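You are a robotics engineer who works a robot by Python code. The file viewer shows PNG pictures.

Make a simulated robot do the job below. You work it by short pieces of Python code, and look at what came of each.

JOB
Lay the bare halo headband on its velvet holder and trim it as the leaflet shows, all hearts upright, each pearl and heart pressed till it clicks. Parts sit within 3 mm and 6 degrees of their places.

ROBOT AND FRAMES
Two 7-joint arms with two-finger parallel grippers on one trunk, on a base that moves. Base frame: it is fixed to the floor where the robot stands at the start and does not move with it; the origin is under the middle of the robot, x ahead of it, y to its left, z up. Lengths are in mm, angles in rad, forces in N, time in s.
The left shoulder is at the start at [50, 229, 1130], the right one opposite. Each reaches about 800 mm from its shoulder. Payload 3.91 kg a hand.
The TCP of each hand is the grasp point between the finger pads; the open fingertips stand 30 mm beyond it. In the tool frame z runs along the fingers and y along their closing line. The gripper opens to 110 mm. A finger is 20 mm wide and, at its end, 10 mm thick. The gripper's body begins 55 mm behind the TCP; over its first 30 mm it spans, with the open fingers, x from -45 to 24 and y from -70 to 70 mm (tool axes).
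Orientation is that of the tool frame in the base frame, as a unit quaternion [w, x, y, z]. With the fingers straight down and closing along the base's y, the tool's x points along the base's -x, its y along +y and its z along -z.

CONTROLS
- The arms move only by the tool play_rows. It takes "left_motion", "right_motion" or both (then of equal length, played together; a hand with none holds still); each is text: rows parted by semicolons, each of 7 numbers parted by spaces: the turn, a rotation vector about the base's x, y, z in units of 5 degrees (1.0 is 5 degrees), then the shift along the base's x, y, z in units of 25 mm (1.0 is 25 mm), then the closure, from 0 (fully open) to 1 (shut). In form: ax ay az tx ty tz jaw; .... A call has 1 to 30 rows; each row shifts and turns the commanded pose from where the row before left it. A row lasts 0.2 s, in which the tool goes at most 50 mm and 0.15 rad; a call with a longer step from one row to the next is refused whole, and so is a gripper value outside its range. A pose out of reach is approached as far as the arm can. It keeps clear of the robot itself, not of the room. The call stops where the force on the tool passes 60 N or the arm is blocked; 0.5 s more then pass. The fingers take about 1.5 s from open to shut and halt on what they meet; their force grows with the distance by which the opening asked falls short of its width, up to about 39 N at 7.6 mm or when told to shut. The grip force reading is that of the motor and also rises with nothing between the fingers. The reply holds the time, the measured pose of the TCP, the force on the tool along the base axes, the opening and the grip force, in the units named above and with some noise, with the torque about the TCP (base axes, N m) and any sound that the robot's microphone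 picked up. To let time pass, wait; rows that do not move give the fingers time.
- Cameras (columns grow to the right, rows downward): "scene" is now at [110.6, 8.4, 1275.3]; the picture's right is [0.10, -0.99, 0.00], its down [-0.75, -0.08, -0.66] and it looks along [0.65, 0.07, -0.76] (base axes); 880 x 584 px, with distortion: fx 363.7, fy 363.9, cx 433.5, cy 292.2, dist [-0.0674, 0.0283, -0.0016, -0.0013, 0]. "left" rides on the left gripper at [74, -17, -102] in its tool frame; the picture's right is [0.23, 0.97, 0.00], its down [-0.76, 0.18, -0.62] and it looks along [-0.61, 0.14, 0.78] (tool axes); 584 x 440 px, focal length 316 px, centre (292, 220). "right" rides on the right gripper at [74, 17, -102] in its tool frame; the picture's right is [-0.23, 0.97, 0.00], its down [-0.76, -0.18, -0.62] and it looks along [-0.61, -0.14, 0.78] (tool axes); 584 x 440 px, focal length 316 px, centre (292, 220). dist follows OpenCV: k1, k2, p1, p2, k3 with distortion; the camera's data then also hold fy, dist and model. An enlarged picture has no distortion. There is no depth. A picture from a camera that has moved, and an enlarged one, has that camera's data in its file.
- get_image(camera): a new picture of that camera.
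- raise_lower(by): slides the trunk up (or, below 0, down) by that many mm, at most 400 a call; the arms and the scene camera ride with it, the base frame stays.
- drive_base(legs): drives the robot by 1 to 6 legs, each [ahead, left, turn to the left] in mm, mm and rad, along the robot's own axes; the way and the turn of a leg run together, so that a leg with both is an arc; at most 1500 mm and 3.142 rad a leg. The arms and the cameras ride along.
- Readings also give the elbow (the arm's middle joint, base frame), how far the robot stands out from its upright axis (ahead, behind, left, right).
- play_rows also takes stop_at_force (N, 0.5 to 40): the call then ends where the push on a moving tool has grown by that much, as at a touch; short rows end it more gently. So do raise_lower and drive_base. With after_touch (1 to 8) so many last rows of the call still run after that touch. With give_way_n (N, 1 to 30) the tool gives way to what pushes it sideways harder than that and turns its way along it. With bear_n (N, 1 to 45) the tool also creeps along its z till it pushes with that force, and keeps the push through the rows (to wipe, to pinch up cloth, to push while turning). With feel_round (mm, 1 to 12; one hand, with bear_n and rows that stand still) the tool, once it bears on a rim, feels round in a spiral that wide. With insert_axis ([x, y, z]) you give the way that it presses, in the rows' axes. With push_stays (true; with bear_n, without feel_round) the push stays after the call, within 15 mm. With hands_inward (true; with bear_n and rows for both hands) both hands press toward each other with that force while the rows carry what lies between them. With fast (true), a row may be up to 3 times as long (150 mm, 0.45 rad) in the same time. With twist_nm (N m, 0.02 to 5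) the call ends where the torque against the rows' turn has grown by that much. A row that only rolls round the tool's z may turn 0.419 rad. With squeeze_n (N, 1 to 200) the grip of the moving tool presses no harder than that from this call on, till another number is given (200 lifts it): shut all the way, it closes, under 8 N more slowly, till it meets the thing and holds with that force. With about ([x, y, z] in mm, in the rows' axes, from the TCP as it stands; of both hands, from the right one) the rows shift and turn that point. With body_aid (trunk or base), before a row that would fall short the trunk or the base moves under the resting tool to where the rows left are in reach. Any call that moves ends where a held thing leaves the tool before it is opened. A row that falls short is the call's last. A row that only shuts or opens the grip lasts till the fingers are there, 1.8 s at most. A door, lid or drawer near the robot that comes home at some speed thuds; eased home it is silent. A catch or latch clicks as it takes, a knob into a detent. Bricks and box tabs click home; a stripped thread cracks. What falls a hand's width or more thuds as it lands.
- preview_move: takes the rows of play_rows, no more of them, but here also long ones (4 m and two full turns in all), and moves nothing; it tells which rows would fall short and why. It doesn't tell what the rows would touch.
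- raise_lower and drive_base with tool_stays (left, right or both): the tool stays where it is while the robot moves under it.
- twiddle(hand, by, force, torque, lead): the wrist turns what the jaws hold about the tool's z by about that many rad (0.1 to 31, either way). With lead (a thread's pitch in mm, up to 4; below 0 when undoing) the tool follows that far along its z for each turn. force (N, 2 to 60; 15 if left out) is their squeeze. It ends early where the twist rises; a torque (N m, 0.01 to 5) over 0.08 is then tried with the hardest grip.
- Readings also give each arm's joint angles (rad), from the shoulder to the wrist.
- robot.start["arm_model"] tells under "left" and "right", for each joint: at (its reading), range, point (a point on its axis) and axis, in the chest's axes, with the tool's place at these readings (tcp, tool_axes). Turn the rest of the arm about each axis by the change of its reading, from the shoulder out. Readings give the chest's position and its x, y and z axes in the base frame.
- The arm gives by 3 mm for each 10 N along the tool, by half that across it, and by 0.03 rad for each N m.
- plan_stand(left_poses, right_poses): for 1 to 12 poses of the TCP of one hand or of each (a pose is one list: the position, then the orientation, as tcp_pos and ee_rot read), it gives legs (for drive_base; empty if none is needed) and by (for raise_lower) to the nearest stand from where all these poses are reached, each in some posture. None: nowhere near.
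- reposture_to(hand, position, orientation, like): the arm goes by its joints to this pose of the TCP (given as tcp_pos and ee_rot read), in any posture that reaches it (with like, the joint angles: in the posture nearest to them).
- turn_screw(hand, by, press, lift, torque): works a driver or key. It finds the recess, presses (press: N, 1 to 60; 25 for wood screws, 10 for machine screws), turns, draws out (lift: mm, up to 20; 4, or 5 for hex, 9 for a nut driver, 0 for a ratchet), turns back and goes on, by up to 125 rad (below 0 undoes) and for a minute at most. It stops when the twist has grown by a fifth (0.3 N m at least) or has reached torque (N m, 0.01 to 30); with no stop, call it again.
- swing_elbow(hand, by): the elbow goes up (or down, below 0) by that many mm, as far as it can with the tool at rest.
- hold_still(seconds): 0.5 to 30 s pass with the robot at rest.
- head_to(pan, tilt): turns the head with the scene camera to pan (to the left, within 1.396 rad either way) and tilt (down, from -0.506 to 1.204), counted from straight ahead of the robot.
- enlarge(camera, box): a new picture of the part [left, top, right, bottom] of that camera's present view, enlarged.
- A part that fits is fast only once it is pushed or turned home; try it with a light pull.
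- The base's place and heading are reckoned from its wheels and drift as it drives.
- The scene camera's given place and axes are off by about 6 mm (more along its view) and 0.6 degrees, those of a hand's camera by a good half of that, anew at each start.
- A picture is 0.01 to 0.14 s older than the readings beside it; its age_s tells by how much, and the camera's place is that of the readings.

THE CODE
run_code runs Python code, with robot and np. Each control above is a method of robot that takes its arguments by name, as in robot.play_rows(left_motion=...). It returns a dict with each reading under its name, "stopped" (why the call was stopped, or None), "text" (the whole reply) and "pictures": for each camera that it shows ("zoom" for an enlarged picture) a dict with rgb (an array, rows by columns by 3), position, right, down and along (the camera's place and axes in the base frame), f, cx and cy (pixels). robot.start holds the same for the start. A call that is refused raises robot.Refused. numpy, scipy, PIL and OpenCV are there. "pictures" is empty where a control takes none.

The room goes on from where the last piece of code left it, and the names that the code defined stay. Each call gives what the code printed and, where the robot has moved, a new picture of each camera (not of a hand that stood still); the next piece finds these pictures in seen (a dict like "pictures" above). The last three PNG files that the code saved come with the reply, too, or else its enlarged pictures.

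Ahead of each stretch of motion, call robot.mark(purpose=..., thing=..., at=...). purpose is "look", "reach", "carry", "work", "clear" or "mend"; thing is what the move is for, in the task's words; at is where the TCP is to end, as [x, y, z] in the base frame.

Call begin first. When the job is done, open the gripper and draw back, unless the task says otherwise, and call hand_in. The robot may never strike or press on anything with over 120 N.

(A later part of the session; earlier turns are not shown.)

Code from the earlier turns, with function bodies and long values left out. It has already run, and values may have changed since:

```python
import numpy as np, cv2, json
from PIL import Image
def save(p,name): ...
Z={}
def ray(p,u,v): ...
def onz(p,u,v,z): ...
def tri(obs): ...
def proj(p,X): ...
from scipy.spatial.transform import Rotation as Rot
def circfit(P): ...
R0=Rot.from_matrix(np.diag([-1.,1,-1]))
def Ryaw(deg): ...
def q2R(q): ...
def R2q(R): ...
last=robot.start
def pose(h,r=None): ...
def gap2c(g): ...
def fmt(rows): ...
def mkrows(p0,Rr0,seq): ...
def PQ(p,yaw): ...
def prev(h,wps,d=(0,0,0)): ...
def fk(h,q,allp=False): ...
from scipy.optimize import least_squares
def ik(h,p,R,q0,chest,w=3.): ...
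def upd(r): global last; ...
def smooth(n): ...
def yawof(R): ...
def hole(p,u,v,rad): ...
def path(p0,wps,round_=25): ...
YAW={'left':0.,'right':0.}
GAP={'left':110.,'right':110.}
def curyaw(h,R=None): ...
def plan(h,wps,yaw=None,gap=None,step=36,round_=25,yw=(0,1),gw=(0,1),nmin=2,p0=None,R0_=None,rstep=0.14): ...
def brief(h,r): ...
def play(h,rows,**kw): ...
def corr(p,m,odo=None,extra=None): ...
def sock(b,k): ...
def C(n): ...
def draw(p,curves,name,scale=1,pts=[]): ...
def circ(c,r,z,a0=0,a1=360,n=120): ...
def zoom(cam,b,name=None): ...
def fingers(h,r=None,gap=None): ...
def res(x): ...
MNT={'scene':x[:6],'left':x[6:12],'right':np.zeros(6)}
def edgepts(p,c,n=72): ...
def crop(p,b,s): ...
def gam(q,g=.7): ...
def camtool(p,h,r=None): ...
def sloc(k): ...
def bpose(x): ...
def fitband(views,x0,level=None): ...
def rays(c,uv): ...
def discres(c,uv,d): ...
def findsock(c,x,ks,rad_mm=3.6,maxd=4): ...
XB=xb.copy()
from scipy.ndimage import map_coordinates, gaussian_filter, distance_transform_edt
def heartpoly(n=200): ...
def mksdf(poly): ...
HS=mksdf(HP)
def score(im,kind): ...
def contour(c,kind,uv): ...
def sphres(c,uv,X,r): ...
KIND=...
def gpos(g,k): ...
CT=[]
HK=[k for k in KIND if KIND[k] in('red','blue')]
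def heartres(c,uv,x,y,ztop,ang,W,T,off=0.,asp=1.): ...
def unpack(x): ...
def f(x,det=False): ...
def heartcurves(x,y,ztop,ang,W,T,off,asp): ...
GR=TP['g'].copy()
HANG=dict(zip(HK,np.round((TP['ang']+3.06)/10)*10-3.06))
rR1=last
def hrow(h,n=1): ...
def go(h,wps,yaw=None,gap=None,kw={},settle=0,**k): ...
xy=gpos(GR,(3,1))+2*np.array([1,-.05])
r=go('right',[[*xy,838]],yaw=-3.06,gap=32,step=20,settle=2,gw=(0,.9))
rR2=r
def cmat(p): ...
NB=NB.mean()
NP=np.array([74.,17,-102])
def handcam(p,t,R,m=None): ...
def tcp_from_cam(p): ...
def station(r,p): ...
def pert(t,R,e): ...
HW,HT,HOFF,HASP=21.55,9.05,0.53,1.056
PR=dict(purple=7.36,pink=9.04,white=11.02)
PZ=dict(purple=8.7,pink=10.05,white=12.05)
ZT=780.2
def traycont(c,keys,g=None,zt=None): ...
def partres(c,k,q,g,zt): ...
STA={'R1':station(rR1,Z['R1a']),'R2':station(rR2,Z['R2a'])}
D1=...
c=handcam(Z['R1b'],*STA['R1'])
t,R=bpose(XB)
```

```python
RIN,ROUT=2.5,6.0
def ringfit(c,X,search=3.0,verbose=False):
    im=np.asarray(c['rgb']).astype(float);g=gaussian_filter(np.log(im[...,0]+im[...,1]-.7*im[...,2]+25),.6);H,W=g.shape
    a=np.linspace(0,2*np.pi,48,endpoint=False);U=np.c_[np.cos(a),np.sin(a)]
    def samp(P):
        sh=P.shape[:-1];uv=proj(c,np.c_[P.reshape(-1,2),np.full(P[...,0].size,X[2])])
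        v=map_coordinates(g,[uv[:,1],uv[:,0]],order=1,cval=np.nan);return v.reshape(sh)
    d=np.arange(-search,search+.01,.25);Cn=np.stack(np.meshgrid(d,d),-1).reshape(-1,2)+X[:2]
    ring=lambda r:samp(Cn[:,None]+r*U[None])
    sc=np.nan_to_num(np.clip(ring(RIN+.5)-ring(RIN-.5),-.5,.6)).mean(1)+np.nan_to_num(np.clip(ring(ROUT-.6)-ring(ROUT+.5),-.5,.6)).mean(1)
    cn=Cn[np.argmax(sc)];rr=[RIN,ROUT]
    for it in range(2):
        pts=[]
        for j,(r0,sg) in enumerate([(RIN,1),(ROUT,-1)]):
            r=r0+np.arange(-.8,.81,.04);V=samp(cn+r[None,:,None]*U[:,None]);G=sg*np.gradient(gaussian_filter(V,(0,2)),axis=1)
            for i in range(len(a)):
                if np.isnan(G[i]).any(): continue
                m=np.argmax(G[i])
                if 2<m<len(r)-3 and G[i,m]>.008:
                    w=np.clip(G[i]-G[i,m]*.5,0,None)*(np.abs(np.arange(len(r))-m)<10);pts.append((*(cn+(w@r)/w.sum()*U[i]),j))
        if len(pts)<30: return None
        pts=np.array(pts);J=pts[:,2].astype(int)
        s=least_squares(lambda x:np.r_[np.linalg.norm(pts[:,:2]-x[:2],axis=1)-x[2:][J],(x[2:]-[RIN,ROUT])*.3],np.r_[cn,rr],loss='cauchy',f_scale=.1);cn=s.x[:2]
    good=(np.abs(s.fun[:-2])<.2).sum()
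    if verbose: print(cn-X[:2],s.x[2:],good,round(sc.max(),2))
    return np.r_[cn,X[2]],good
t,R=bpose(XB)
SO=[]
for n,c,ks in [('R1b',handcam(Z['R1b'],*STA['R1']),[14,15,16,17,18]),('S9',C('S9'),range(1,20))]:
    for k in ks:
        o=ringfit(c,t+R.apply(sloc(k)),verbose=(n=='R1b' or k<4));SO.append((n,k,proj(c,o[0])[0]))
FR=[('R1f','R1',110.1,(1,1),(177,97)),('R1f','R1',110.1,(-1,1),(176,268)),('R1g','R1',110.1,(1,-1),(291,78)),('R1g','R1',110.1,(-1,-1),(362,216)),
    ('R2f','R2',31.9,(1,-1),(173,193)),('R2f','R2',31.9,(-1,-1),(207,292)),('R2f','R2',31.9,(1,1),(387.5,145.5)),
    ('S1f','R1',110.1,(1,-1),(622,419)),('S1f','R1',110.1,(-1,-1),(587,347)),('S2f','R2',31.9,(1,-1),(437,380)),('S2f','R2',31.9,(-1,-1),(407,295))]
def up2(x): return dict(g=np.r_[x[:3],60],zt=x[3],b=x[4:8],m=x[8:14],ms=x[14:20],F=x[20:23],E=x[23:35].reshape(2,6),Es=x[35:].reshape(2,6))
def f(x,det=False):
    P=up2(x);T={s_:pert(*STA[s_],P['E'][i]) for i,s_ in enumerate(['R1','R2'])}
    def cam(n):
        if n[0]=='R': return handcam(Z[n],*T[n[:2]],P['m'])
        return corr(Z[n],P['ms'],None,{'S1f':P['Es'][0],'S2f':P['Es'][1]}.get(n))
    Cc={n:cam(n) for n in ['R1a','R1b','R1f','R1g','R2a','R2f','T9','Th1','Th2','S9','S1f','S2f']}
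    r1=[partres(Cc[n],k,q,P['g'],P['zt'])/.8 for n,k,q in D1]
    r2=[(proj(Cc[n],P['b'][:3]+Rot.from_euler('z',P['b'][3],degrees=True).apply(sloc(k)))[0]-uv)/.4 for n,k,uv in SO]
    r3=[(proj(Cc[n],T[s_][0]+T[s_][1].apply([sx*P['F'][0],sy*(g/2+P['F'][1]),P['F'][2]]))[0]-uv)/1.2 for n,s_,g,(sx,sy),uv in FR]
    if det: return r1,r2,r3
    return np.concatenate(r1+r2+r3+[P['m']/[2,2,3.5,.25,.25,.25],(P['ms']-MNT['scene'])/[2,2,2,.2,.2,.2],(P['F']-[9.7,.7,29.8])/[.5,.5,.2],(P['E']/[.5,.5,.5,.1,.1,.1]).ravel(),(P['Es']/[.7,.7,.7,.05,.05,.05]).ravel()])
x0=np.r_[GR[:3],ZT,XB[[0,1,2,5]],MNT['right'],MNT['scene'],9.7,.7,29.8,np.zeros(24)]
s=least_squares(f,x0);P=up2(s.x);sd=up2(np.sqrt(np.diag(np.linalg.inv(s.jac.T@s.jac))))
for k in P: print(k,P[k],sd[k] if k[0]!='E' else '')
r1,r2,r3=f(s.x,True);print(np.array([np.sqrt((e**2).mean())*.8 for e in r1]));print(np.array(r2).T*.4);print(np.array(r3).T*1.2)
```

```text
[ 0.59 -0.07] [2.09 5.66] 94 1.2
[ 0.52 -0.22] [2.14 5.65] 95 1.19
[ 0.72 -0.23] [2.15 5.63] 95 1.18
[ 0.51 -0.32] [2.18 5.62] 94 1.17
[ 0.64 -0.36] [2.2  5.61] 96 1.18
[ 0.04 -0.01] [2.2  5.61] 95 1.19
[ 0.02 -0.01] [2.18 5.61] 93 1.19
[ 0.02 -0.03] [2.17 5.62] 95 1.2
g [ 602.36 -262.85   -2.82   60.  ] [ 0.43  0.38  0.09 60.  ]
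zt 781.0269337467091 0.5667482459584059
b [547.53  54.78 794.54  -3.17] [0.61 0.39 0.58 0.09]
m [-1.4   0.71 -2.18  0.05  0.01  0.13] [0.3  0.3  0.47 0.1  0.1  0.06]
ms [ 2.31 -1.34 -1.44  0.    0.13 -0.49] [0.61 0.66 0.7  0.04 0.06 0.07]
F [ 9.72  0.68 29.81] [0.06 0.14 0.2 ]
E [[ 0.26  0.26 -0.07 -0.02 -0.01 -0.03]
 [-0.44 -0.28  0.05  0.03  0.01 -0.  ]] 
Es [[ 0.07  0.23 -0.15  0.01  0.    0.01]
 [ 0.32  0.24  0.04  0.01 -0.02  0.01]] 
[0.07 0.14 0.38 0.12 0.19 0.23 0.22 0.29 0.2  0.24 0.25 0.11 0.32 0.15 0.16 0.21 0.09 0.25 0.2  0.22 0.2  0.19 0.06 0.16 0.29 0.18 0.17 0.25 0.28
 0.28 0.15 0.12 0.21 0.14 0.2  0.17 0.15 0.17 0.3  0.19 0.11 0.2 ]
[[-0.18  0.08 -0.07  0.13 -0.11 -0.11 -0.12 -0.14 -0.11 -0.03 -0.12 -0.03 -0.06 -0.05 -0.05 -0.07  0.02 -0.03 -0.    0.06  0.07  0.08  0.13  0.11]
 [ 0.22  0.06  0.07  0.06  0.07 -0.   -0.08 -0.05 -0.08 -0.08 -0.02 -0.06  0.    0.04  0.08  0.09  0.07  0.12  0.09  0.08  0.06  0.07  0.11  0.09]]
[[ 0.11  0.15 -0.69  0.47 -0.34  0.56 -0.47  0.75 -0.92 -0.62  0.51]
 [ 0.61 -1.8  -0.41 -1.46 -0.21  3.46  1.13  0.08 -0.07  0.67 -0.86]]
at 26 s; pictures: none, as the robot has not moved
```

```python
GR=P['g'].copy();ZT=float(P['zt']);BW=P['b'].copy();MNT['right']=P['m'].copy();MNT['scene']=P['ms'].copy();RIN,ROUT=2.19,5.62
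for k in HANG: HANG[k]=round((HANG[k]+3.06)/10)*10-3.06
def hang(k): return HANG[k]+3.06+GR[2]
def uvec(a): return np.array([np.cos(np.radians(a)),np.sin(np.radians(a))])
def swo(k): return BW[:3]+Rot.from_euler('z',BW[3],degrees=True).apply(sloc(k))
def mv(h,d,dyaw=0,n=None,gap=None,step=8):
    d=np.array(d,float);n=n or max(1,int(np.ceil(np.linalg.norm(d)/step)));c=gap2c(GAP[h] if gap is None else gap)
    w=np.diff(np.r_[0,smooth(n)]);return [[0,0,dyaw*a/5,*(d*a/25),c] for a in w]
k=(3,1)
tnow,Rnow=pert(*STA['R2'],P['E'][1])
want=np.r_[gpos(GR,k)+2*uvec(hang(k)),ZT+31.5];print(want,want-tnow)
robot.mark(purpose='reach',thing='red heart',at=list(want))
d=want-tnow
rows=mv('right',[d[0],d[1],-8],hang(k)-curyaw('right',Rnow),n=1)+mv('right',[0,0,d[2]+8],n=3)+hrow('right',1)
r=play('right',rows);brief('right',r)
r=play('right',[[0]*6+[1]],squeeze_n=30);GAP['right']=0;brief('right',r)
rR3=r;Z['R3a']=zoom('right',[0,0,520,290],'R3a');Z['R3f']=zoom('right',[235,125,355,215],'R3f');Z['S3f']=zoom('scene',[630,350,720,420],'S3f')
```

```text
[ 545.91 -230.04  812.53] [  3.25   2.71 -25.38]
t 27.2 right [ 544.2 -228.5  811.5] yaw -3.09 tilt [-0.22  0.24] gap 31.9 gf 0.1 F [-0.6, 0.1, 0.0] T [0.02, 0.0, -0.03] stop None []
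t 28.2 right [ 544.3 -228.6  811.5] yaw -2.75 tilt [-0.22  0.35] gap 20.9 gf 26.4 F [0.2, -0.4, 0.2] T [0.0, 0.04, -0.01] stop None []
at 28 s; pictures: scene, right, R3a.png, R3f.png, S3f.png
```

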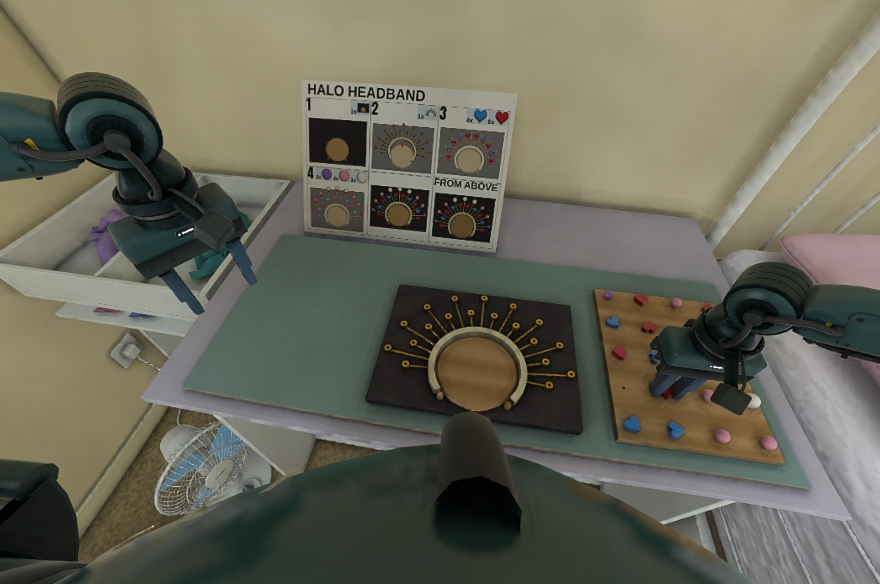

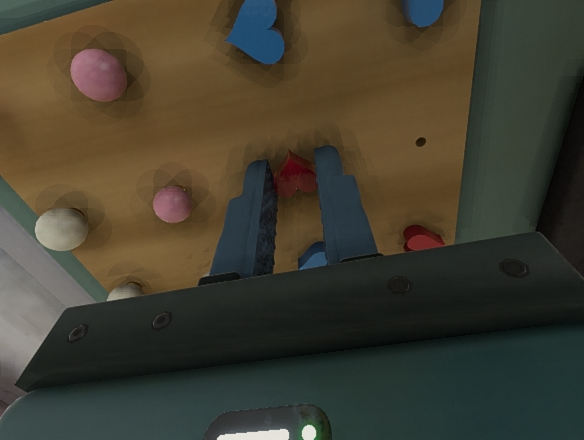

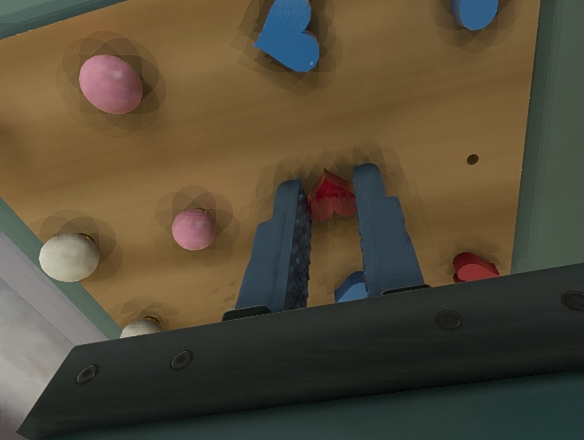

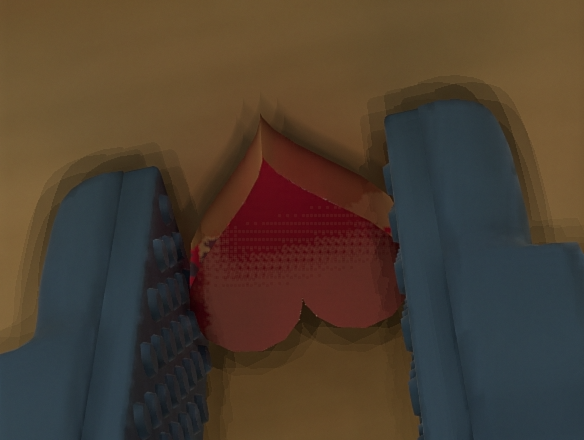

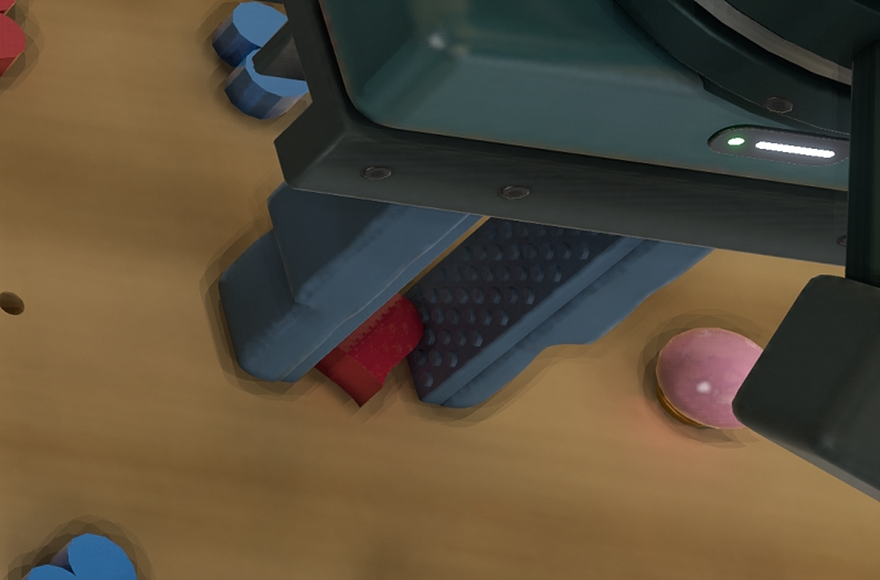

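```python
def prep(c,sig=1.0):
    im=np.log(np.asarray(c['rgb']).astype(float)+14)
    L=im.mean(2,keepdims=True);F=np.concatenate([(im-L)*2.0,L*.9],2)
    return gaussian_filter(F,(sig,sig,0))
def sampF(F,uv):
    return np.stack([map_coordinates(F[...,i],[uv[...,1],uv[...,0]],order=1,cval=np.nan) for i in range(F.shape[2])],-1)
HQ=heartpoly(160)*HW*[HASP,1]+[HOFF,0]
_t=np.roll(HQ,-1,0)-np.roll(HQ,1,0);HN=np.c_[_t[:,1],-_t[:,0]];HN/=np.linalg.norm(HN,axis=1)[:,None]+1e-9
if HN[40,1]<0: HN=-HN
_s=np.r_[0,np.cumsum(np.linalg.norm(np.diff(HQ,axis=0),axis=1))];_i=np.unique(np.searchsorted(_s,np.arange(.8,_s[-1]-.6,.55)));HQ,HN=HQ[_i],HN[_i]
_k=~((np.abs(HQ[:,1])<.45));HQ,HN=HQ[_k],HN[_k]
def heartedges(c,t,R,ymax=99):
    # t = point of the pin's axis in the heart's bottom face; R = heart frame (x to the lobes, z up)
    o=R.inv().apply(np.array(c['position'])-t)
    top=np.c_[HQ,np.full(len(HQ),HT)];bot=np.c_[HQ,np.zeros(len(HQ))];N=np.c_[HN,np.zeros(len(HN))]
    w=o-bot;face=(w*N).sum(1)/np.linalg.norm(w,axis=1)>.12
    for f_ in (.3,.6,1.): face&=HS(((bot+w*(HT*f_/w[:,2:3]))[:,:2]-[HOFF,0])/[HASP,1]/HW)>0
    m=np.abs(HQ[:,1])<ymax
    return np.r_[top[m],bot[m&face]],np.r_[N[m],N[m&face]]
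def pearledges(c,t,R,kind,ymax=99):
    cen=np.array([0,0,PZ[kind]]);o=R.inv().apply(np.array(c['position'])-t);w=o-cen;D=np.linalg.norm(w);w/=D;r=PR[kind]
    e1=np.cross(w,[0,1,0.]);e1/=np.linalg.norm(e1);e2=np.cross(w,e1);a=np.linspace(0,2*np.pi,72,endpoint=False)
    N=np.outer(np.cos(a),e1)+np.outer(np.sin(a),e2);P=cen+w*r*r/D+N*r*np.sqrt(1-(r/D)**2)
    m=(np.abs(P[:,1])<ymax)&(P[:,2]>PZ[kind]-r*.42)
    return P[m],N[m]
def edges(c,t,R,kind,ymax=99): return heartedges(c,t,R,ymax) if kind in('red','blue') else pearledges(c,t,R,kind,ymax)
def imgpn(c,t,R,P,N):
    uv=proj(c,t+R.apply(P));n=proj(c,t+R.apply(P+N*.1))-uv
    tang=np.cross(N,[0,0,1.]) if np.abs(N[:,2]).max()<1e-9 else np.cross(N,R.inv().apply(np.array(c['position'])-t)-P)
    tang/=np.linalg.norm(tang,axis=1)[:,None];tv=proj(c,t+R.apply(P+tang*.1))-uv
    nn=np.c_[tv[:,1],-tv[:,0]];nn/=np.linalg.norm(nn,axis=1)[:,None];return uv,nn*np.sign((nn*n).sum(1))[:,None]
def coarse(c,F,t,R,kind,ymax,search):
    P,N=edges(c,t,R,kind,ymax);uv,n=imgpn(c,t,R,P,N);sc=c['f']/((t-c['position'])@c['along'])
    d=np.arange(-search*sc,search*sc+.01,max(.7,sc*.15));S=np.stack(np.meshgrid(d,d),-1).reshape(-1,2);h=max(1.,.22*sc)
    G=np.linalg.norm(sampF(F,uv[None]+S[:,None]+h*n[None])-sampF(F,uv[None]+S[:,None]-h*n[None]),axis=-1)
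    s_=np.nan_to_num(np.minimum(G,.35)).mean(1);return S[np.argmax(s_)],s_.max()
def findedges(c,F,t,R,kind,ymax,shift=(0,0),rng=.5):
    P,N=edges(c,t,R,kind,ymax);uv,n=imgpn(c,t,R,P,N);uv=uv+shift;sc=c['f']/((t-c['position'])@c['along'])
    r=np.arange(-max(2.2,rng*sc),max(2.2,rng*sc)+.01,.25);V=sampF(F,uv[:,None]+r[None,:,None]*n[:,None])
    G=np.linalg.norm(np.gradient(V,axis=1),axis=-1)*4;ok=~np.isnan(G).any(1);G=np.nan_to_num(gaussian_filter(G,(0,2)))
    m=G.argmax(1);ok&=(m>1)&(m<len(r)-2)&(G.max(1)>.025)
    w=np.clip(G-G.max(1,keepdims=True)*.6,0,None)*(np.abs(np.arange(len(r))[None]-m[:,None])<9)+1e-12
    return P[ok],(uv+((w*r).sum(1)/w.sum(1))[:,None]*n)[ok],n[ok],len(P)
def Rz(a): return Rot.from_euler('z',a,degrees=True)
def fitpart(c,t,R,kind,ymax=99,search=3.,sig=(9,9,.01,.01,.01,5),F=None):
    F=prep(c) if F is None else F
    sh,q=coarse(c,F,t,R,kind,ymax,search);x=np.zeros(6);sig=np.array(sig,float)
    if kind not in('red','blue'): sig[3:]=.01
    sc=c['f']/((t-c['position'])@c['along'])
    for it,rng in enumerate([.7,.45,.35]):
        P,uv,n,tot=findedges(c,F,*pert(t,R,x),kind,ymax,sh if it==0 else (0,0),rng)
        if len(P)<12: return None
        def f(x):
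            a,B=pert(t,R,x);e=((proj(c,a+B.apply(P))-uv)*n).sum(1)/sc/.15
            return np.r_[np.sign(e)*np.sqrt(2*np.log1p(e*e/2)),x/sig]
        if it==0:
            u0=proj(c,t)[0];x=least_squares(lambda y:np.r_[proj(c,t+y[:3])[0]-u0-sh,y/sig*.1],x).x
        s=least_squares(f,x);x=s.x
    e=s.fun[:len(P)]
    return dict(t=t+x[:3],R=pert(t,R,x)[1],x=x,n=int((np.abs(e)<1.3).sum()),tot=tot,uv=uv,rms=float(np.sqrt((e**2).mean())*.15))
def partcurves(t,R,kind,c=None):
    if kind in('red','blue'):
        return [t+R.apply(a) for a in heartcurves(0,0,HT,0,HW,HT,HOFF,HASP)]
    P,N=pearledges(c,t,R,kind);return [t+R.apply(P)]
def show(c,curves,name,scale=2,dots=[],pts=[]):
    im=draw(gam(c,.75),curves,None,scale,pts)
    for d in dots:
        for a in d: cv2.circle(im,tuple(np.round((a+.5)*scale-.5).astype(int).tolist()),1,(255,255,255),-1)
    Image.fromarray(im).save(name+'.png')
def pnp(c,t0,R0_,obs,sp=(1.5,1.5,1.,.15,.15,.2)):
    def f(e):
        cc=handcam(c,*pert(t0,R0_,e));return np.r_[np.concatenate([(proj(cc,X)[0]-uv)/(cc['f']/((X-cc['position'])@cc['along']))/s_ for X,uv,s_ in obs]),e/np.array(sp)]
    s=least_squares(f,np.zeros(6));sd=np.sqrt(np.diag(np.linalg.inv(s.jac.T@s.jac)))
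    return pert(t0,R0_,s.x),s.x,sd,s.fun[:-6].reshape(-1,2)*np.array([o[2] for o in obs])[:,None]
t0,R0s=station(rR3,Z['R3a']);c=handcam(Z['R3a'],t0,R0s);F=prep(c,.7);obs=[];cv=[];dots=[]
for k in [(4,2),(3,2),(3,3),(4,1),(2,0),(3,1)]:
    o=fitpart(c,np.r_[gpos(GR,k),ZT],Rz(hang(k) if k in HK else 0),KIND[k],F=F,ymax=9 if k==(3,1) else 99);print(k,o['x'],o['n'],o['tot'],round(o['rms'],2))
    h=[0,0,HT if k in HK else PZ[KIND[k]]];cv+=partcurves(o['t'],o['R'],KIND[k],c);dots.append(o['uv'])
    if k not in[(3,1),(2,0)]: obs.append((np.r_[gpos(GR,k),ZT]+h,proj(c,o['t']+h)[0],.2))
obs.append((np.r_[gpos(GR,(3,0)),ZT],np.array(hole(c,472.5,159.5,8)),.2))
(t3,R3),e,sd,res_=pnp(c,t0,R0s,obs);print(t3,e,sd,res_.T,yawof(R3))
show(c,cv,'o1',2,dots)
c=handcam(Z['R3f'],t3,R3)
for sg in [(9,9,.01,.01,.01,5),(9,9,5,.01,.01,5),(9,9,5,3,3,5)]:
    o=fitpart(c,np.r_[gpos(GR,(3,1)),ZT],Rz(hang((3,1))),'red',ymax=8.5,sig=sg);print(o['x'],o['n'],o['tot'],o['rms'],'in tool',R3.inv().apply(o['t']-t3))
show(c,partcurves(o['t'],o['R'],'red'),'o2',2,[o['uv']])
```

```text
(4, 2) [-0.72  0.81 -0.   -0.   -0.    0.  ] 31 62 0.2
(3, 2) [-1.37  0.79 -0.   -0.   -0.   -0.  ] 35 55 0.17
(3, 3) [-1.31  1.4  -0.   -0.   -0.    0.  ] 33 50 0.16
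(4, 1) [-0.8   0.15  0.   -0.   -0.   -0.33] 92 113 0.1
(2, 0) [-1.68 -0.2  -0.   -0.   -0.    0.59] 76 162 0.17
(3, 1) [-1.14  0.64 -0.   -0.    0.    1.63] 93 117 0.15
[ 545.08 -229.47  812.45] [ 0.7  -0.04  1.27  0.02  0.   -0.03] [0.12 0.13 0.21 0.11 0.14 0.07] [[-0.07  0.02  0.02  0.01  0.02]
 [-0.03  0.01  0.01 -0.03  0.08]] -2.7578241612801024
[ 0.42  0.52  0.   -0.    0.    1.29] 108 111 0.08321631569695556 in tool [ 0.61 -0.16 31.43]
[ 0.4   0.53  0.04 -0.    0.    1.29] 108 111 0.08316525465245835 in tool [ 0.63 -0.16 31.39]
[ 0.43  0.34 -0.01 -1.5   0.17  0.83] 109 112 0.04618077742849791 in tool [ 0.6  -0.34 31.44]
at 28 s; pictures: o1.png, o2.png
```

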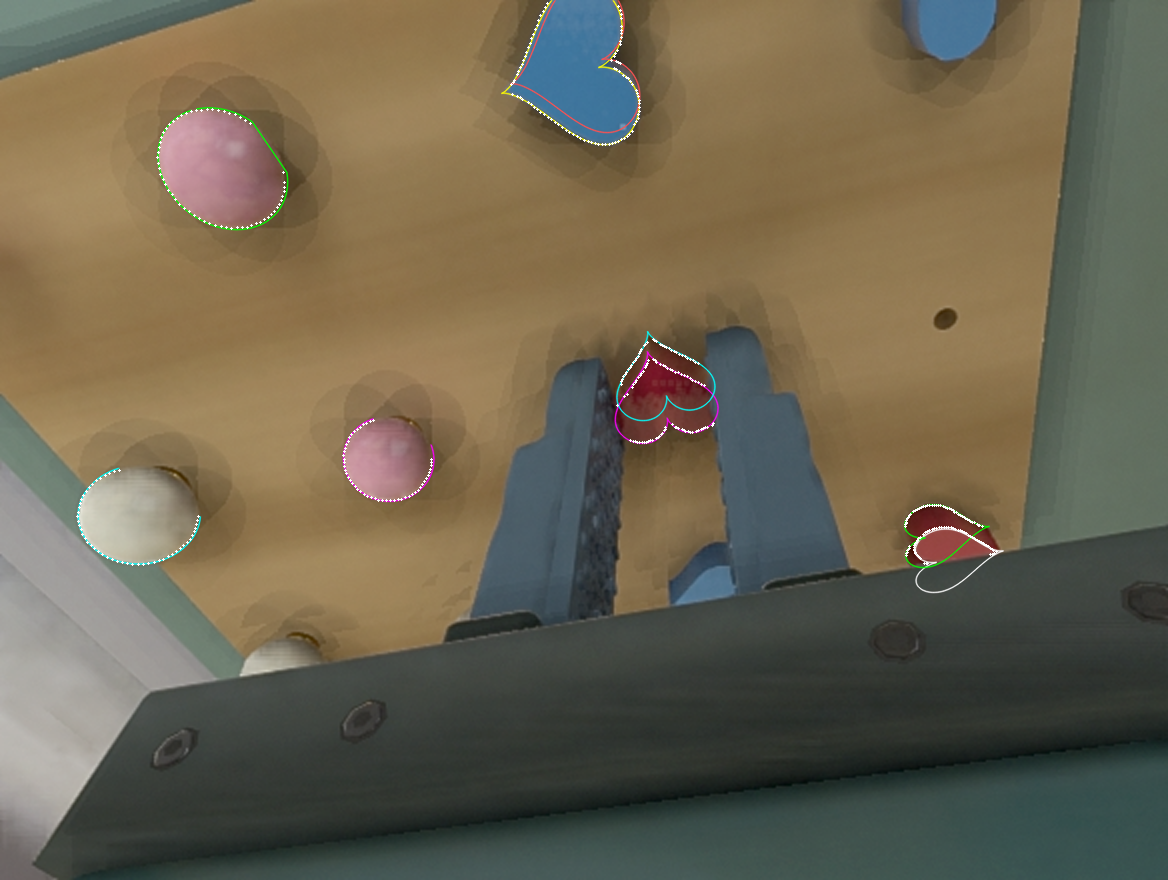

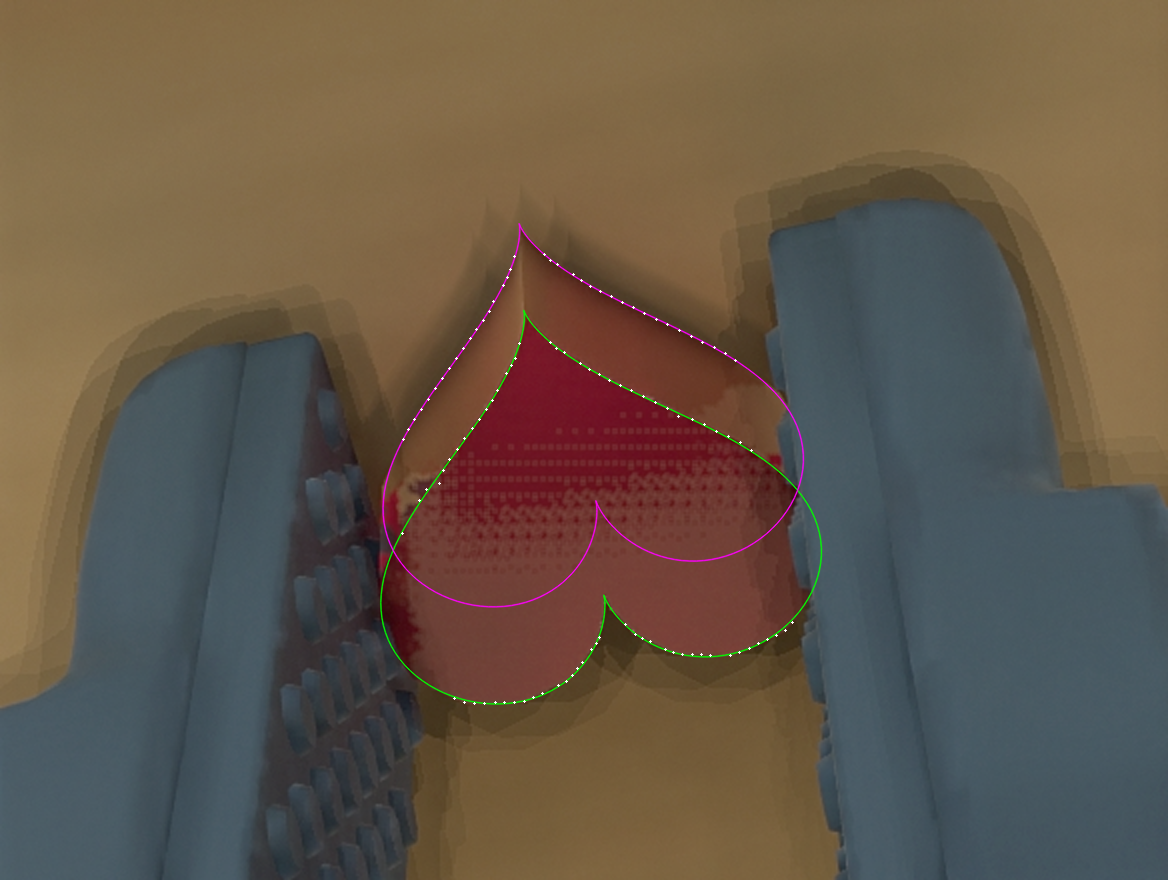

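```python
INH=dict(t=R3.inv().apply(o['t']-t3),R=R3.inv()*o['R'],kind='red')
def hoverpose(k,inh,h,yaw):
    R=Ryaw(yaw);return swo(k)+[0,0,h]-R.apply(inh['t'])
def inhyaw(inh): # heart direction minus tool yaw
    M=(R0*inh['R']).as_matrix();return np.degrees(np.arctan2(M[1,0],M[0,0]))
UP=BW[3]
ks=19;yw_=UP-inhyaw(INH);hp=hoverpose(ks,INH,13,yw_);print(yw_,hp)
robot.mark(purpose='carry',thing='red heart',at=list(hp-[0,0,13]))
p=pose('right')[0]
rows=mv('right',[0,0,12],n=3)
r2,y1,g1=plan('right',[[p[0],p[1],865],[hp[0],hp[1],865],hp],yaw=yw_,p0=p+[0,0,12],step=36,round_=22)
r=play('right',rows+r2+hrow('right',2));YAW['right']=y1;brief('right',r)
rR4=r;Z['R4a']=zoom('right',[100,0,520,290],'R4a');Z['R4f']=zoom('right',[235,110,355,215],'R4f');Z['S4f']=zoom('scene',[510,345,590,405],'S4f')
```

```text
-3.943232438960505 [533.73 -51.96 838.98]
t 31.4 right [534.2 -52.6 841. ] yaw -4.13 tilt [ 0.11 -0.12] gap 20.9 gf 27.1 F [-0.4, 0.3, -0.6] T [0.03, -0.02, -0.03] stop None []
at 31 s; pictures: scene, right, R4a.png, R4f.png, S4f.png
```

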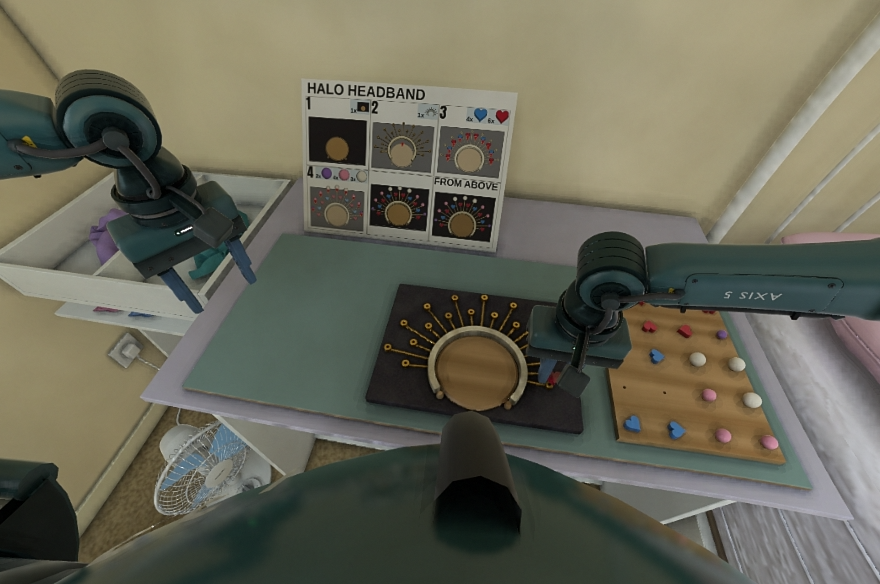

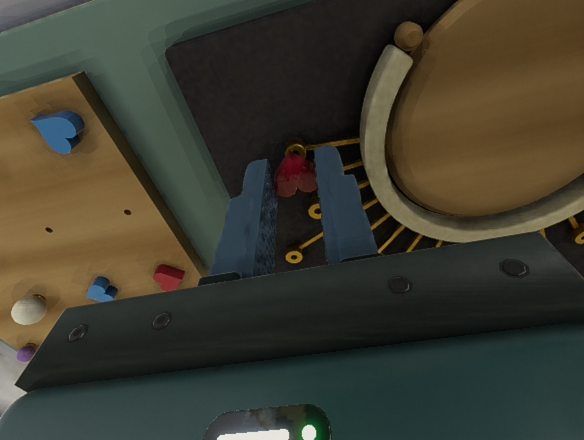

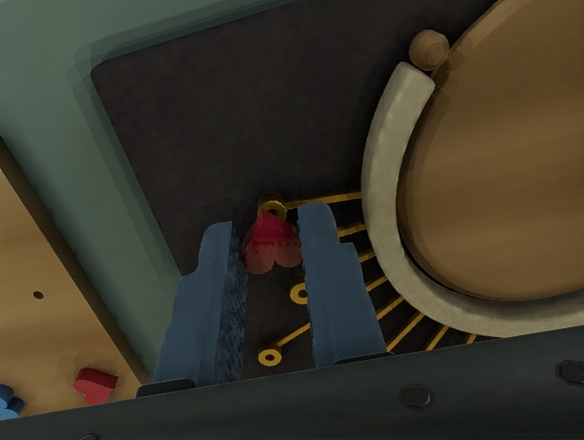

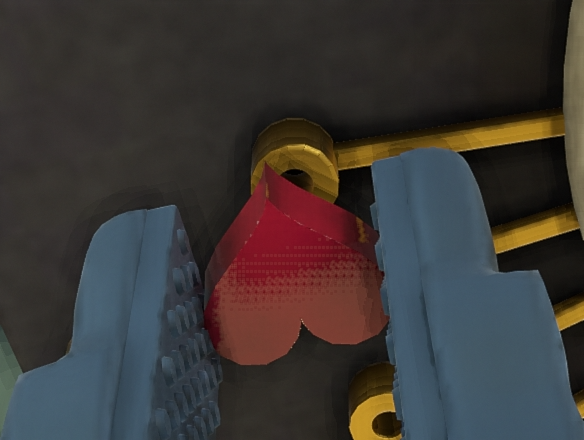

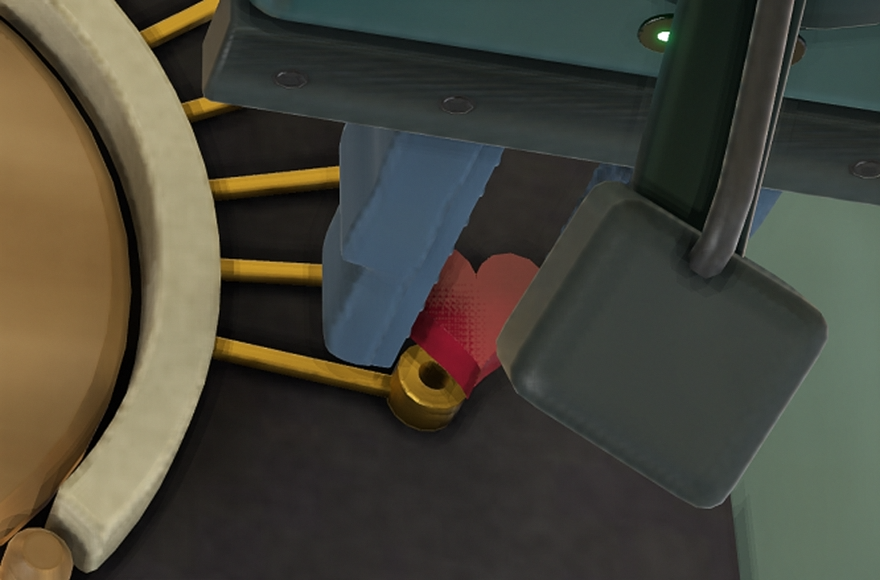

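```python
import time
PLACED={}   # socket -> kind
INTRAY=set(KIND)-{(3,1)}
def hull(c,X,im,grow):
    X=np.array(X,float)
    if ((X-c['position'])@c['along']).min()<5: return
    uv=proj(c,X);h=cv2.convexHull(np.round(np.clip(uv,-2e4,2e4)).astype(np.int32));cv2.fillConvexPoly(im,h,1);cv2.polylines(im,[h],True,1,max(1,int(2*grow)))
def partpts(t,R,kind):
    if kind in('red','blue'): return [t+R.apply(np.r_[np.c_[HQ,np.zeros(len(HQ))],np.c_[HQ,np.full(len(HQ),HT)]])]
    u=np.random.RandomState(0).randn(600,3);u/=np.linalg.norm(u,axis=1)[:,None]
    return [t+R.apply(u*PR[kind]+[0,0,PZ[kind]]),t+R.apply(np.r_[circ([0,0],5.8,0,n=16),circ([0,0],5.8,2.5,n=16)])]
def occl(c,t,R,gap,held=None,skip=None,band=True):
    H,W=c['rgb'].shape[:2];im=np.zeros((H,W),np.uint8);gr=max(2,c['f']/160*.45)
    for s in(1,-1):
        g=gap/2
        for prof in ([(30.3,10.8),(12,10.8)],[(16,15.5),(-30,21),(-45,22)]):
            hull(c,t+R.apply([[x,s*y,z] for z,w in prof for x in(-10.3,10.3) for y in(g,g+w)]),im,gr)
    k=c['f']/316.1;L=np.array([[-50,322],[640,213],[640,900],[-50,900]],float)
    cv2.fillConvexPoly(im,np.round((L-[292,220])*k+[c['cx'],c['cy']]).astype(np.int32),1)
    if held is not None:
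        for X in partpts(t+R.apply(held['t']),R*held['R'],held['kind']): hull(c,X,im,gr)
        hull(c,t+R.apply(held['t']+held['R'].apply(np.r_[circ([0,0],2.2,0,n=8),circ([0,0],2.2,-7,n=8)])),im,gr)
    for j,kind in PLACED.items():
        if j!=skip:
            for X in partpts(swo(j),Rz(UP),kind): hull(c,X,im,gr)
    if band:
        for a in range(-130,130,10):
            hull(c,np.concatenate([circ(BW,r_,BW[2]+z,UP+a,UP+a+10,3) for r_ in(64,74) for z in(-7,9)]),im,gr)
    return im
def visible(im,uv):
    H,W=im.shape;u,v=np.round(uv).astype(int).T;ok=(u>3)&(v>3)&(u<W-4)&(v<H-4);ok[ok]=im[v[ok],u[ok]]==0;return ok
_a=np.linspace(0,2*np.pi,48,endpoint=False);_U=np.c_[np.cos(_a),np.sin(_a),0*_a]
def ringmodel(k):
    sp=Rz(UP+(10-k)*10.5).apply([-1,0,0]);m=_U@sp<.95
    return swo(k)+np.r_[_U[m]*ROUT,_U[::2]*RIN],np.r_[_U[m],_U[::2]]
def search_edges(c,F,X,N,shift,rng):
    uv,n=imgpn(c,np.zeros(3),Rot.identity(),X,N);uv=uv+shift;sc=c['f']/((X.mean(0)-c['position'])@c['along'])
    r=np.arange(-max(2.2,rng*sc),max(2.2,rng*sc)+.01,.25);V=sampF(F,uv[:,None]+r[None,:,None]*n[:,None])
    G=np.linalg.norm(np.gradient(V,axis=1),axis=-1)*4;ok=~np.isnan(G).any(1);G=np.nan_to_num(gaussian_filter(G,(0,2)))
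    m=G.argmax(1);ok&=(m>1)&(m<len(r)-2)&(G.max(1)>.025)
    w=np.clip(G-G.max(1,keepdims=True)*.6,0,None)*(np.abs(np.arange(len(r))[None]-m[:,None])<9)+1e-12
    return X[ok],(uv+((w*r).sum(1)/w.sum(1))[:,None]*n)[ok],n[ok],sc
def featmodel(ft,c):
    if ft[0]=='ring': return ringmodel(ft[1])
    if ft[0]=='hole': return np.r_[gpos(GR,ft[1]),ZT]+_U[::2]*2.2,_U[::2]
    if ft[0]=='placed': t,R,kind=swo(ft[1]),Rz(UP),PLACED[ft[1]]
    if ft[0]=='tray': t,R,kind=np.r_[gpos(GR,ft[1]),ZT],Rz(hang(ft[1]) if ft[1] in HK else 0),KIND[ft[1]]
    P,N=edges(c,t,R,kind);return t+R.apply(P),R.apply(N)
FULL=dict(f=316.1,cx=292.,cy=220.,rgb=np.zeros((440,584,3),np.uint8))
def boxat(uv,w=100):
    h=w*.75;u=np.clip(uv[0]-w/2,0,584-w);v=np.clip(uv[1]-h/2,0,440-h);return [u,v,u+w,v+h]
def gather(t,R,gap,held,feats,minv=16):
    c=handcam(FULL,t,R);out=[];base=occl(c,t,R,gap,held)
    for ft in feats:
        X,N=featmodel(ft,c)
        if ((X-c['position'])@c['along']).min()<40: continue
        im=occl(c,t,R,gap,held,skip=ft[1]) if ft[0]=='placed' else base
        uv=proj(c,X);v=visible(im,uv)
        if v.sum()>=minv: out.append((ft,zoom('right',boxat(uv[v].mean(0)))))
    return out
WT=dict(ring=1.,hole=.6,placed=.35,tray=.5)
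def locate(views,t0,R0_,gap,held,sp=(1.5,1.5,1.,.12,.12,.2),name=None,search=3.):
    Fs=[prep(p) for ft,p in views];e=np.zeros(6);sp=np.array(sp)
    def items(e):
        t,R=pert(t0,R0_,e);out=[]
        for (ft,p),F in zip(views,Fs):
            c=handcam(p,t,R);X,N=featmodel(ft,c);v=visible(occl(c,t,R,gap,held,skip=ft[1] if ft[0]=='placed' else None),proj(c,X))
            if v.sum()>5: out.append((ft,p,F,c,X[v],N[v]))
        return out
    d=np.arange(-search,search+.01,.2);S=np.stack(np.meshgrid(d,d,[0]),-1).reshape(-1,3);tot=np.zeros(len(S))
    for ft,p,F,c,X,N in items(e):
        uv,n=imgpn(c,np.zeros(3),Rot.identity(),X,N);h=max(1.,.3*c['f']/((X[0]-c['position'])@c['along']))
        U=proj(c,(X[None]-S[:,None]).reshape(-1,3)).reshape(len(S),-1,2)
        G=np.linalg.norm(sampF(F,U+h*n)-sampF(F,U-h*n),axis=-1);tot+=np.nan_to_num(np.minimum(G,.5)).sum(1)*WT[ft[0]]
    e[:3]=S[np.argmax(tot)]
    for rng in(.8,.5,.35):
        E=[(ft,p,*search_edges(c,F,X,N,0,rng)) for ft,p,F,c,X,N in items(e)];E=[a for a in E if len(a[2])]
        def f(e,det=False):
            t,R=pert(t0,R0_,e);r=[((proj(handcam(p,t,R),X)-uv)*n).sum(1)/sc for ft,p,X,uv,n,sc in E]
            if det: return r
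            return np.r_[np.concatenate([np.sign(a)*np.sqrt(2*np.log1p((a/.12)**2/2))*.4*WT[ft[0]] for a,(ft,*_) in zip(r,E)]),e/sp]
        s=least_squares(f,e);e=s.x
    sd=np.sqrt(np.diag(np.linalg.inv(s.jac.T@s.jac)));t,R=pert(t0,R0_,e)
    print(' locate',t,'e',e,'sd',sd[:3],[(ft[0][0]+str(ft[1]),len(a),round(float(np.median(np.abs(a))),2)) for a,(ft,*_) in zip(f(e,True),E)])
    if name:
        tiles=[]
        for ft,p,X,uv,n,sc in E[:8]:
            im=np.ascontiguousarray(gam(p,.75)['rgb']);q=proj(handcam(p,t,R),X)
            for a in q: cv2.circle(im,tuple(np.round(a).astype(int).tolist()),1,(0,255,0),-1)
            u,v=np.clip(q.mean(0),[130,130],[584-130,440-130]).astype(int);tiles.append(im[v-130:v+130,u-130:u+130])
        while len(tiles)%4: tiles.append(np.zeros_like(tiles[0]))
        Image.fromarray(np.vstack([np.hstack(tiles[i:i+4]) for i in range(0,len(tiles),4)])).save(name+'.png')
    return t,R
def inhand(p,inh,ymax=None,search=2.,sig=(9,9,.5,2,2,5),name=None):
    t,R=np.zeros(3),R0;c=handcam(p,t,R);kind=inh['kind'];ymax=ymax or (8.5 if kind in('red','blue') else PR[kind]*.78)
    o=fitpart(c,R.apply(inh['t']),R*inh['R'],kind,ymax=ymax,search=search,sig=sig)
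    new=dict(t=R.inv().apply(o['t']),R=R.inv()*o['R'],kind=kind)
    print(' inhand',new['t'],'rpy',o['R'].as_euler('xyz',degrees=True),'n',o['n'],o['tot'],'rms %.3f'%o['rms'])
    if name: show(c,partcurves(o['t'],o['R'],kind,c),name,1.5,[o['uv']])
    return new
tic=time.time()
INH4=inhand(Z['R4f'],INH,name='o2')
t0,R0s=station(rR4,Z['R4a'])
V4=gather(t0,R0s,20.9,INH4,[('ring',k) for k in range(1,20)]+[('hole',(3,0)),('hole',(3,1))])
t4,R4=locate(V4,t0,R0s,20.9,INH4,name='o1')
pin=t4+R4.apply(INH4['t']);print('pin - socket',pin-swo(19),'heart rpy',(R4*INH4['R']).as_euler('xyz',degrees=True),time.time()-tic)
```

```text
 inhand [ 1.07 -0.22 30.69] rpy [-1.49  0.27  0.81] n 109 112 rms 0.059
 locate [534.11 -52.86 839.92] e [-0.19 -0.32 -0.24  0.    0.02  0.01] sd [0.15 0.09 0.26] [('r16', 67, 0.05), ('r17', 39, 0.08), ('r19', 28, 0.06), ('h(3, 0)', 24, 0.15), ('h(3, 1)', 22, 0.07)]
pin - socket [-0.02 -0.83 14.69] heart rpy [-1.64  0.14 -3.23] 7.523189306259155
at 31 s; pictures: o2.png, o1.png
```

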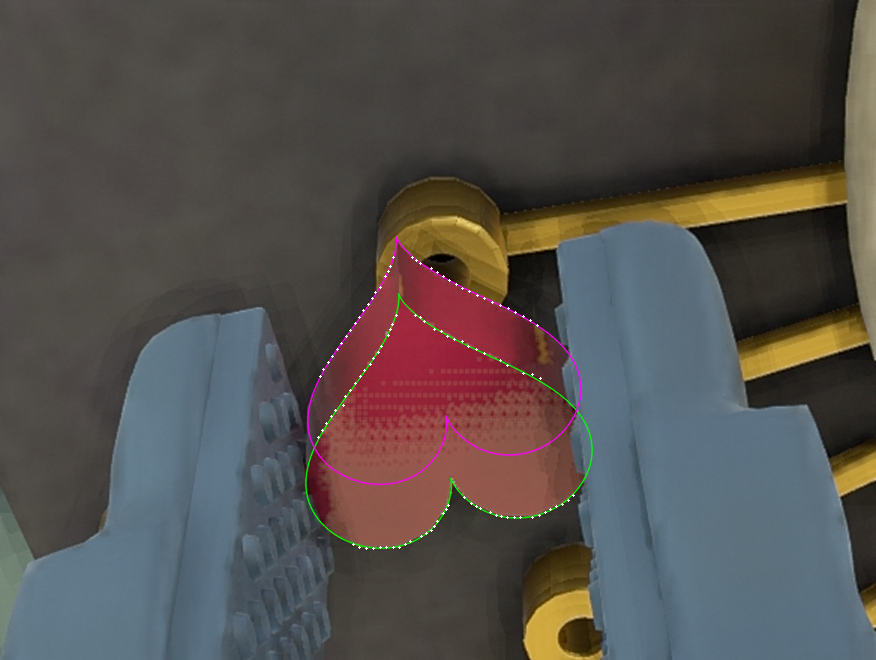

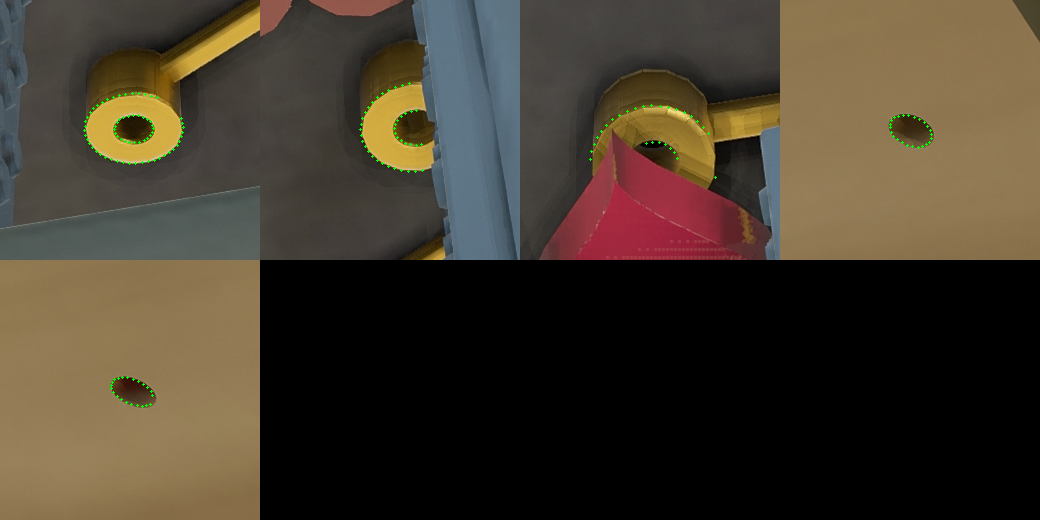

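```python
c=handcam(Z['R2f'],*pert(*STA['R2'],P['E'][1]))
o=fitpart(c,np.r_[gpos(GR,(3,1)),ZT],Rz(hang((3,1))),'red',sig=(9,9,.01,3,3,5));print('free heart',o['x'],o['rms'])
INH4=inhand(Z['R4f'],INH,sig=(9,9,.02,2,2,5))
tip=t4+R4.apply(INH4['t']+INH4['R'].apply([0,0,-4]));err=tip-swo(19);print(err)
robot.mark(purpose='carry',thing='red heart',at=list(swo(19)+[0,0,31.4]))
rows=[[0.6/5,0,0,-err[0]/25,-err[1]/25-0.35/25,-3/25,1]]+[[0,0,0,0,0,-2/25,1]]*6
r=play('right',rows,stop_at_force=3);brief('right',r);print(r['text'][-400:])
def measure(k,inh,sig=(9,9,.02,2,2,5),names=(None,None),extra=[]):
    pf=zoom('right',[235,110,355,215]);new=inhand(pf,inh,sig=sig,name=names[1])
    t0,R0s=station(last,pf);gap=last['right_finger_gap']
    feats=[('ring',j) for j in range(1,20) if j not in PLACED]+[('placed',j) for j in PLACED]+extra
    V=gather(t0,R0s,gap,new,feats);t,R=locate(V,t0,R0s,gap,new,name=names[0])
    err=t+R.apply(new['t']+new['R'].apply([0,0,-4]))-swo(k)+[0,0,4];rpy=(R*new['R']).as_euler('xyz',degrees=True)
    print(' pin-socket',err,'part rpy',rpy);return dict(t=t,R=R,inh=new,err=err,rpy=rpy)
M=measure(19,INH4,names=('o1','o2'),extra=[('hole',(3,0)),('hole',(3,1))])
Z['S5f']=zoom('scene',[510,345,590,405],'S5f')
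```

```text
free heart [ 0.16  0.06 -0.   -0.33 -0.03  0.04] 0.0672598647983253
 inhand [ 0.64 -0.32 31.44] rpy [-1.52  0.1   0.81] n 108 112 rms 0.078
[ 0.4  -1.08  9.95]
t 33.1 right [534.3 -52.4 824.7] yaw -4.01 tilt [0.13 0.34] gap 20.9 gf 26.7 F [-0.2, 0.1, 2.4] T [0.03, 0.04, -0.03] stop None [('heard', 'snap')]
9, -1.698]
right_elbow: [453.7, -330.1, 1107.0]
right joints allow a turn about the tool's z of: [5.061, -1.222]
trunk travel left (down, up): [-352.0, 151.0]
robot x, y, heading: [165.0, 87.4, 0.002]
stands out: [438.0, 295.0, 581.0, 484.0]
chest position: [160.3, 87.2, 1131.4]
chest axes: [[1.0, 0.0041, 0.0002], [-0.0041, 1.0, 0.0], [-0.0002, 0.0, 1.0]]
head pan, tilt: [0.103, 0.855]
heard: snap
 inhand [ 0.67 -0.36 31.43] rpy [-1.55  0.27  0.84] n 107 112 rms 0.073
 locate [534.18 -52.42 825.39] e [ 0.35  0.28  0.92 -0.03 -0.01  0.02] sd [0.3  0.12 0.34] [('r17', 44, 0.07), ('h(3, 0)', 23, 0.17), ('h(3, 1)', 21, 0.07)]
 pin-socket [ 0.42 -0.38 -0.58] part rpy [-1.22  0.15 -3.2 ]
at 33 s; pictures: scene, right, o2.png, o1.png, S5f.png
```

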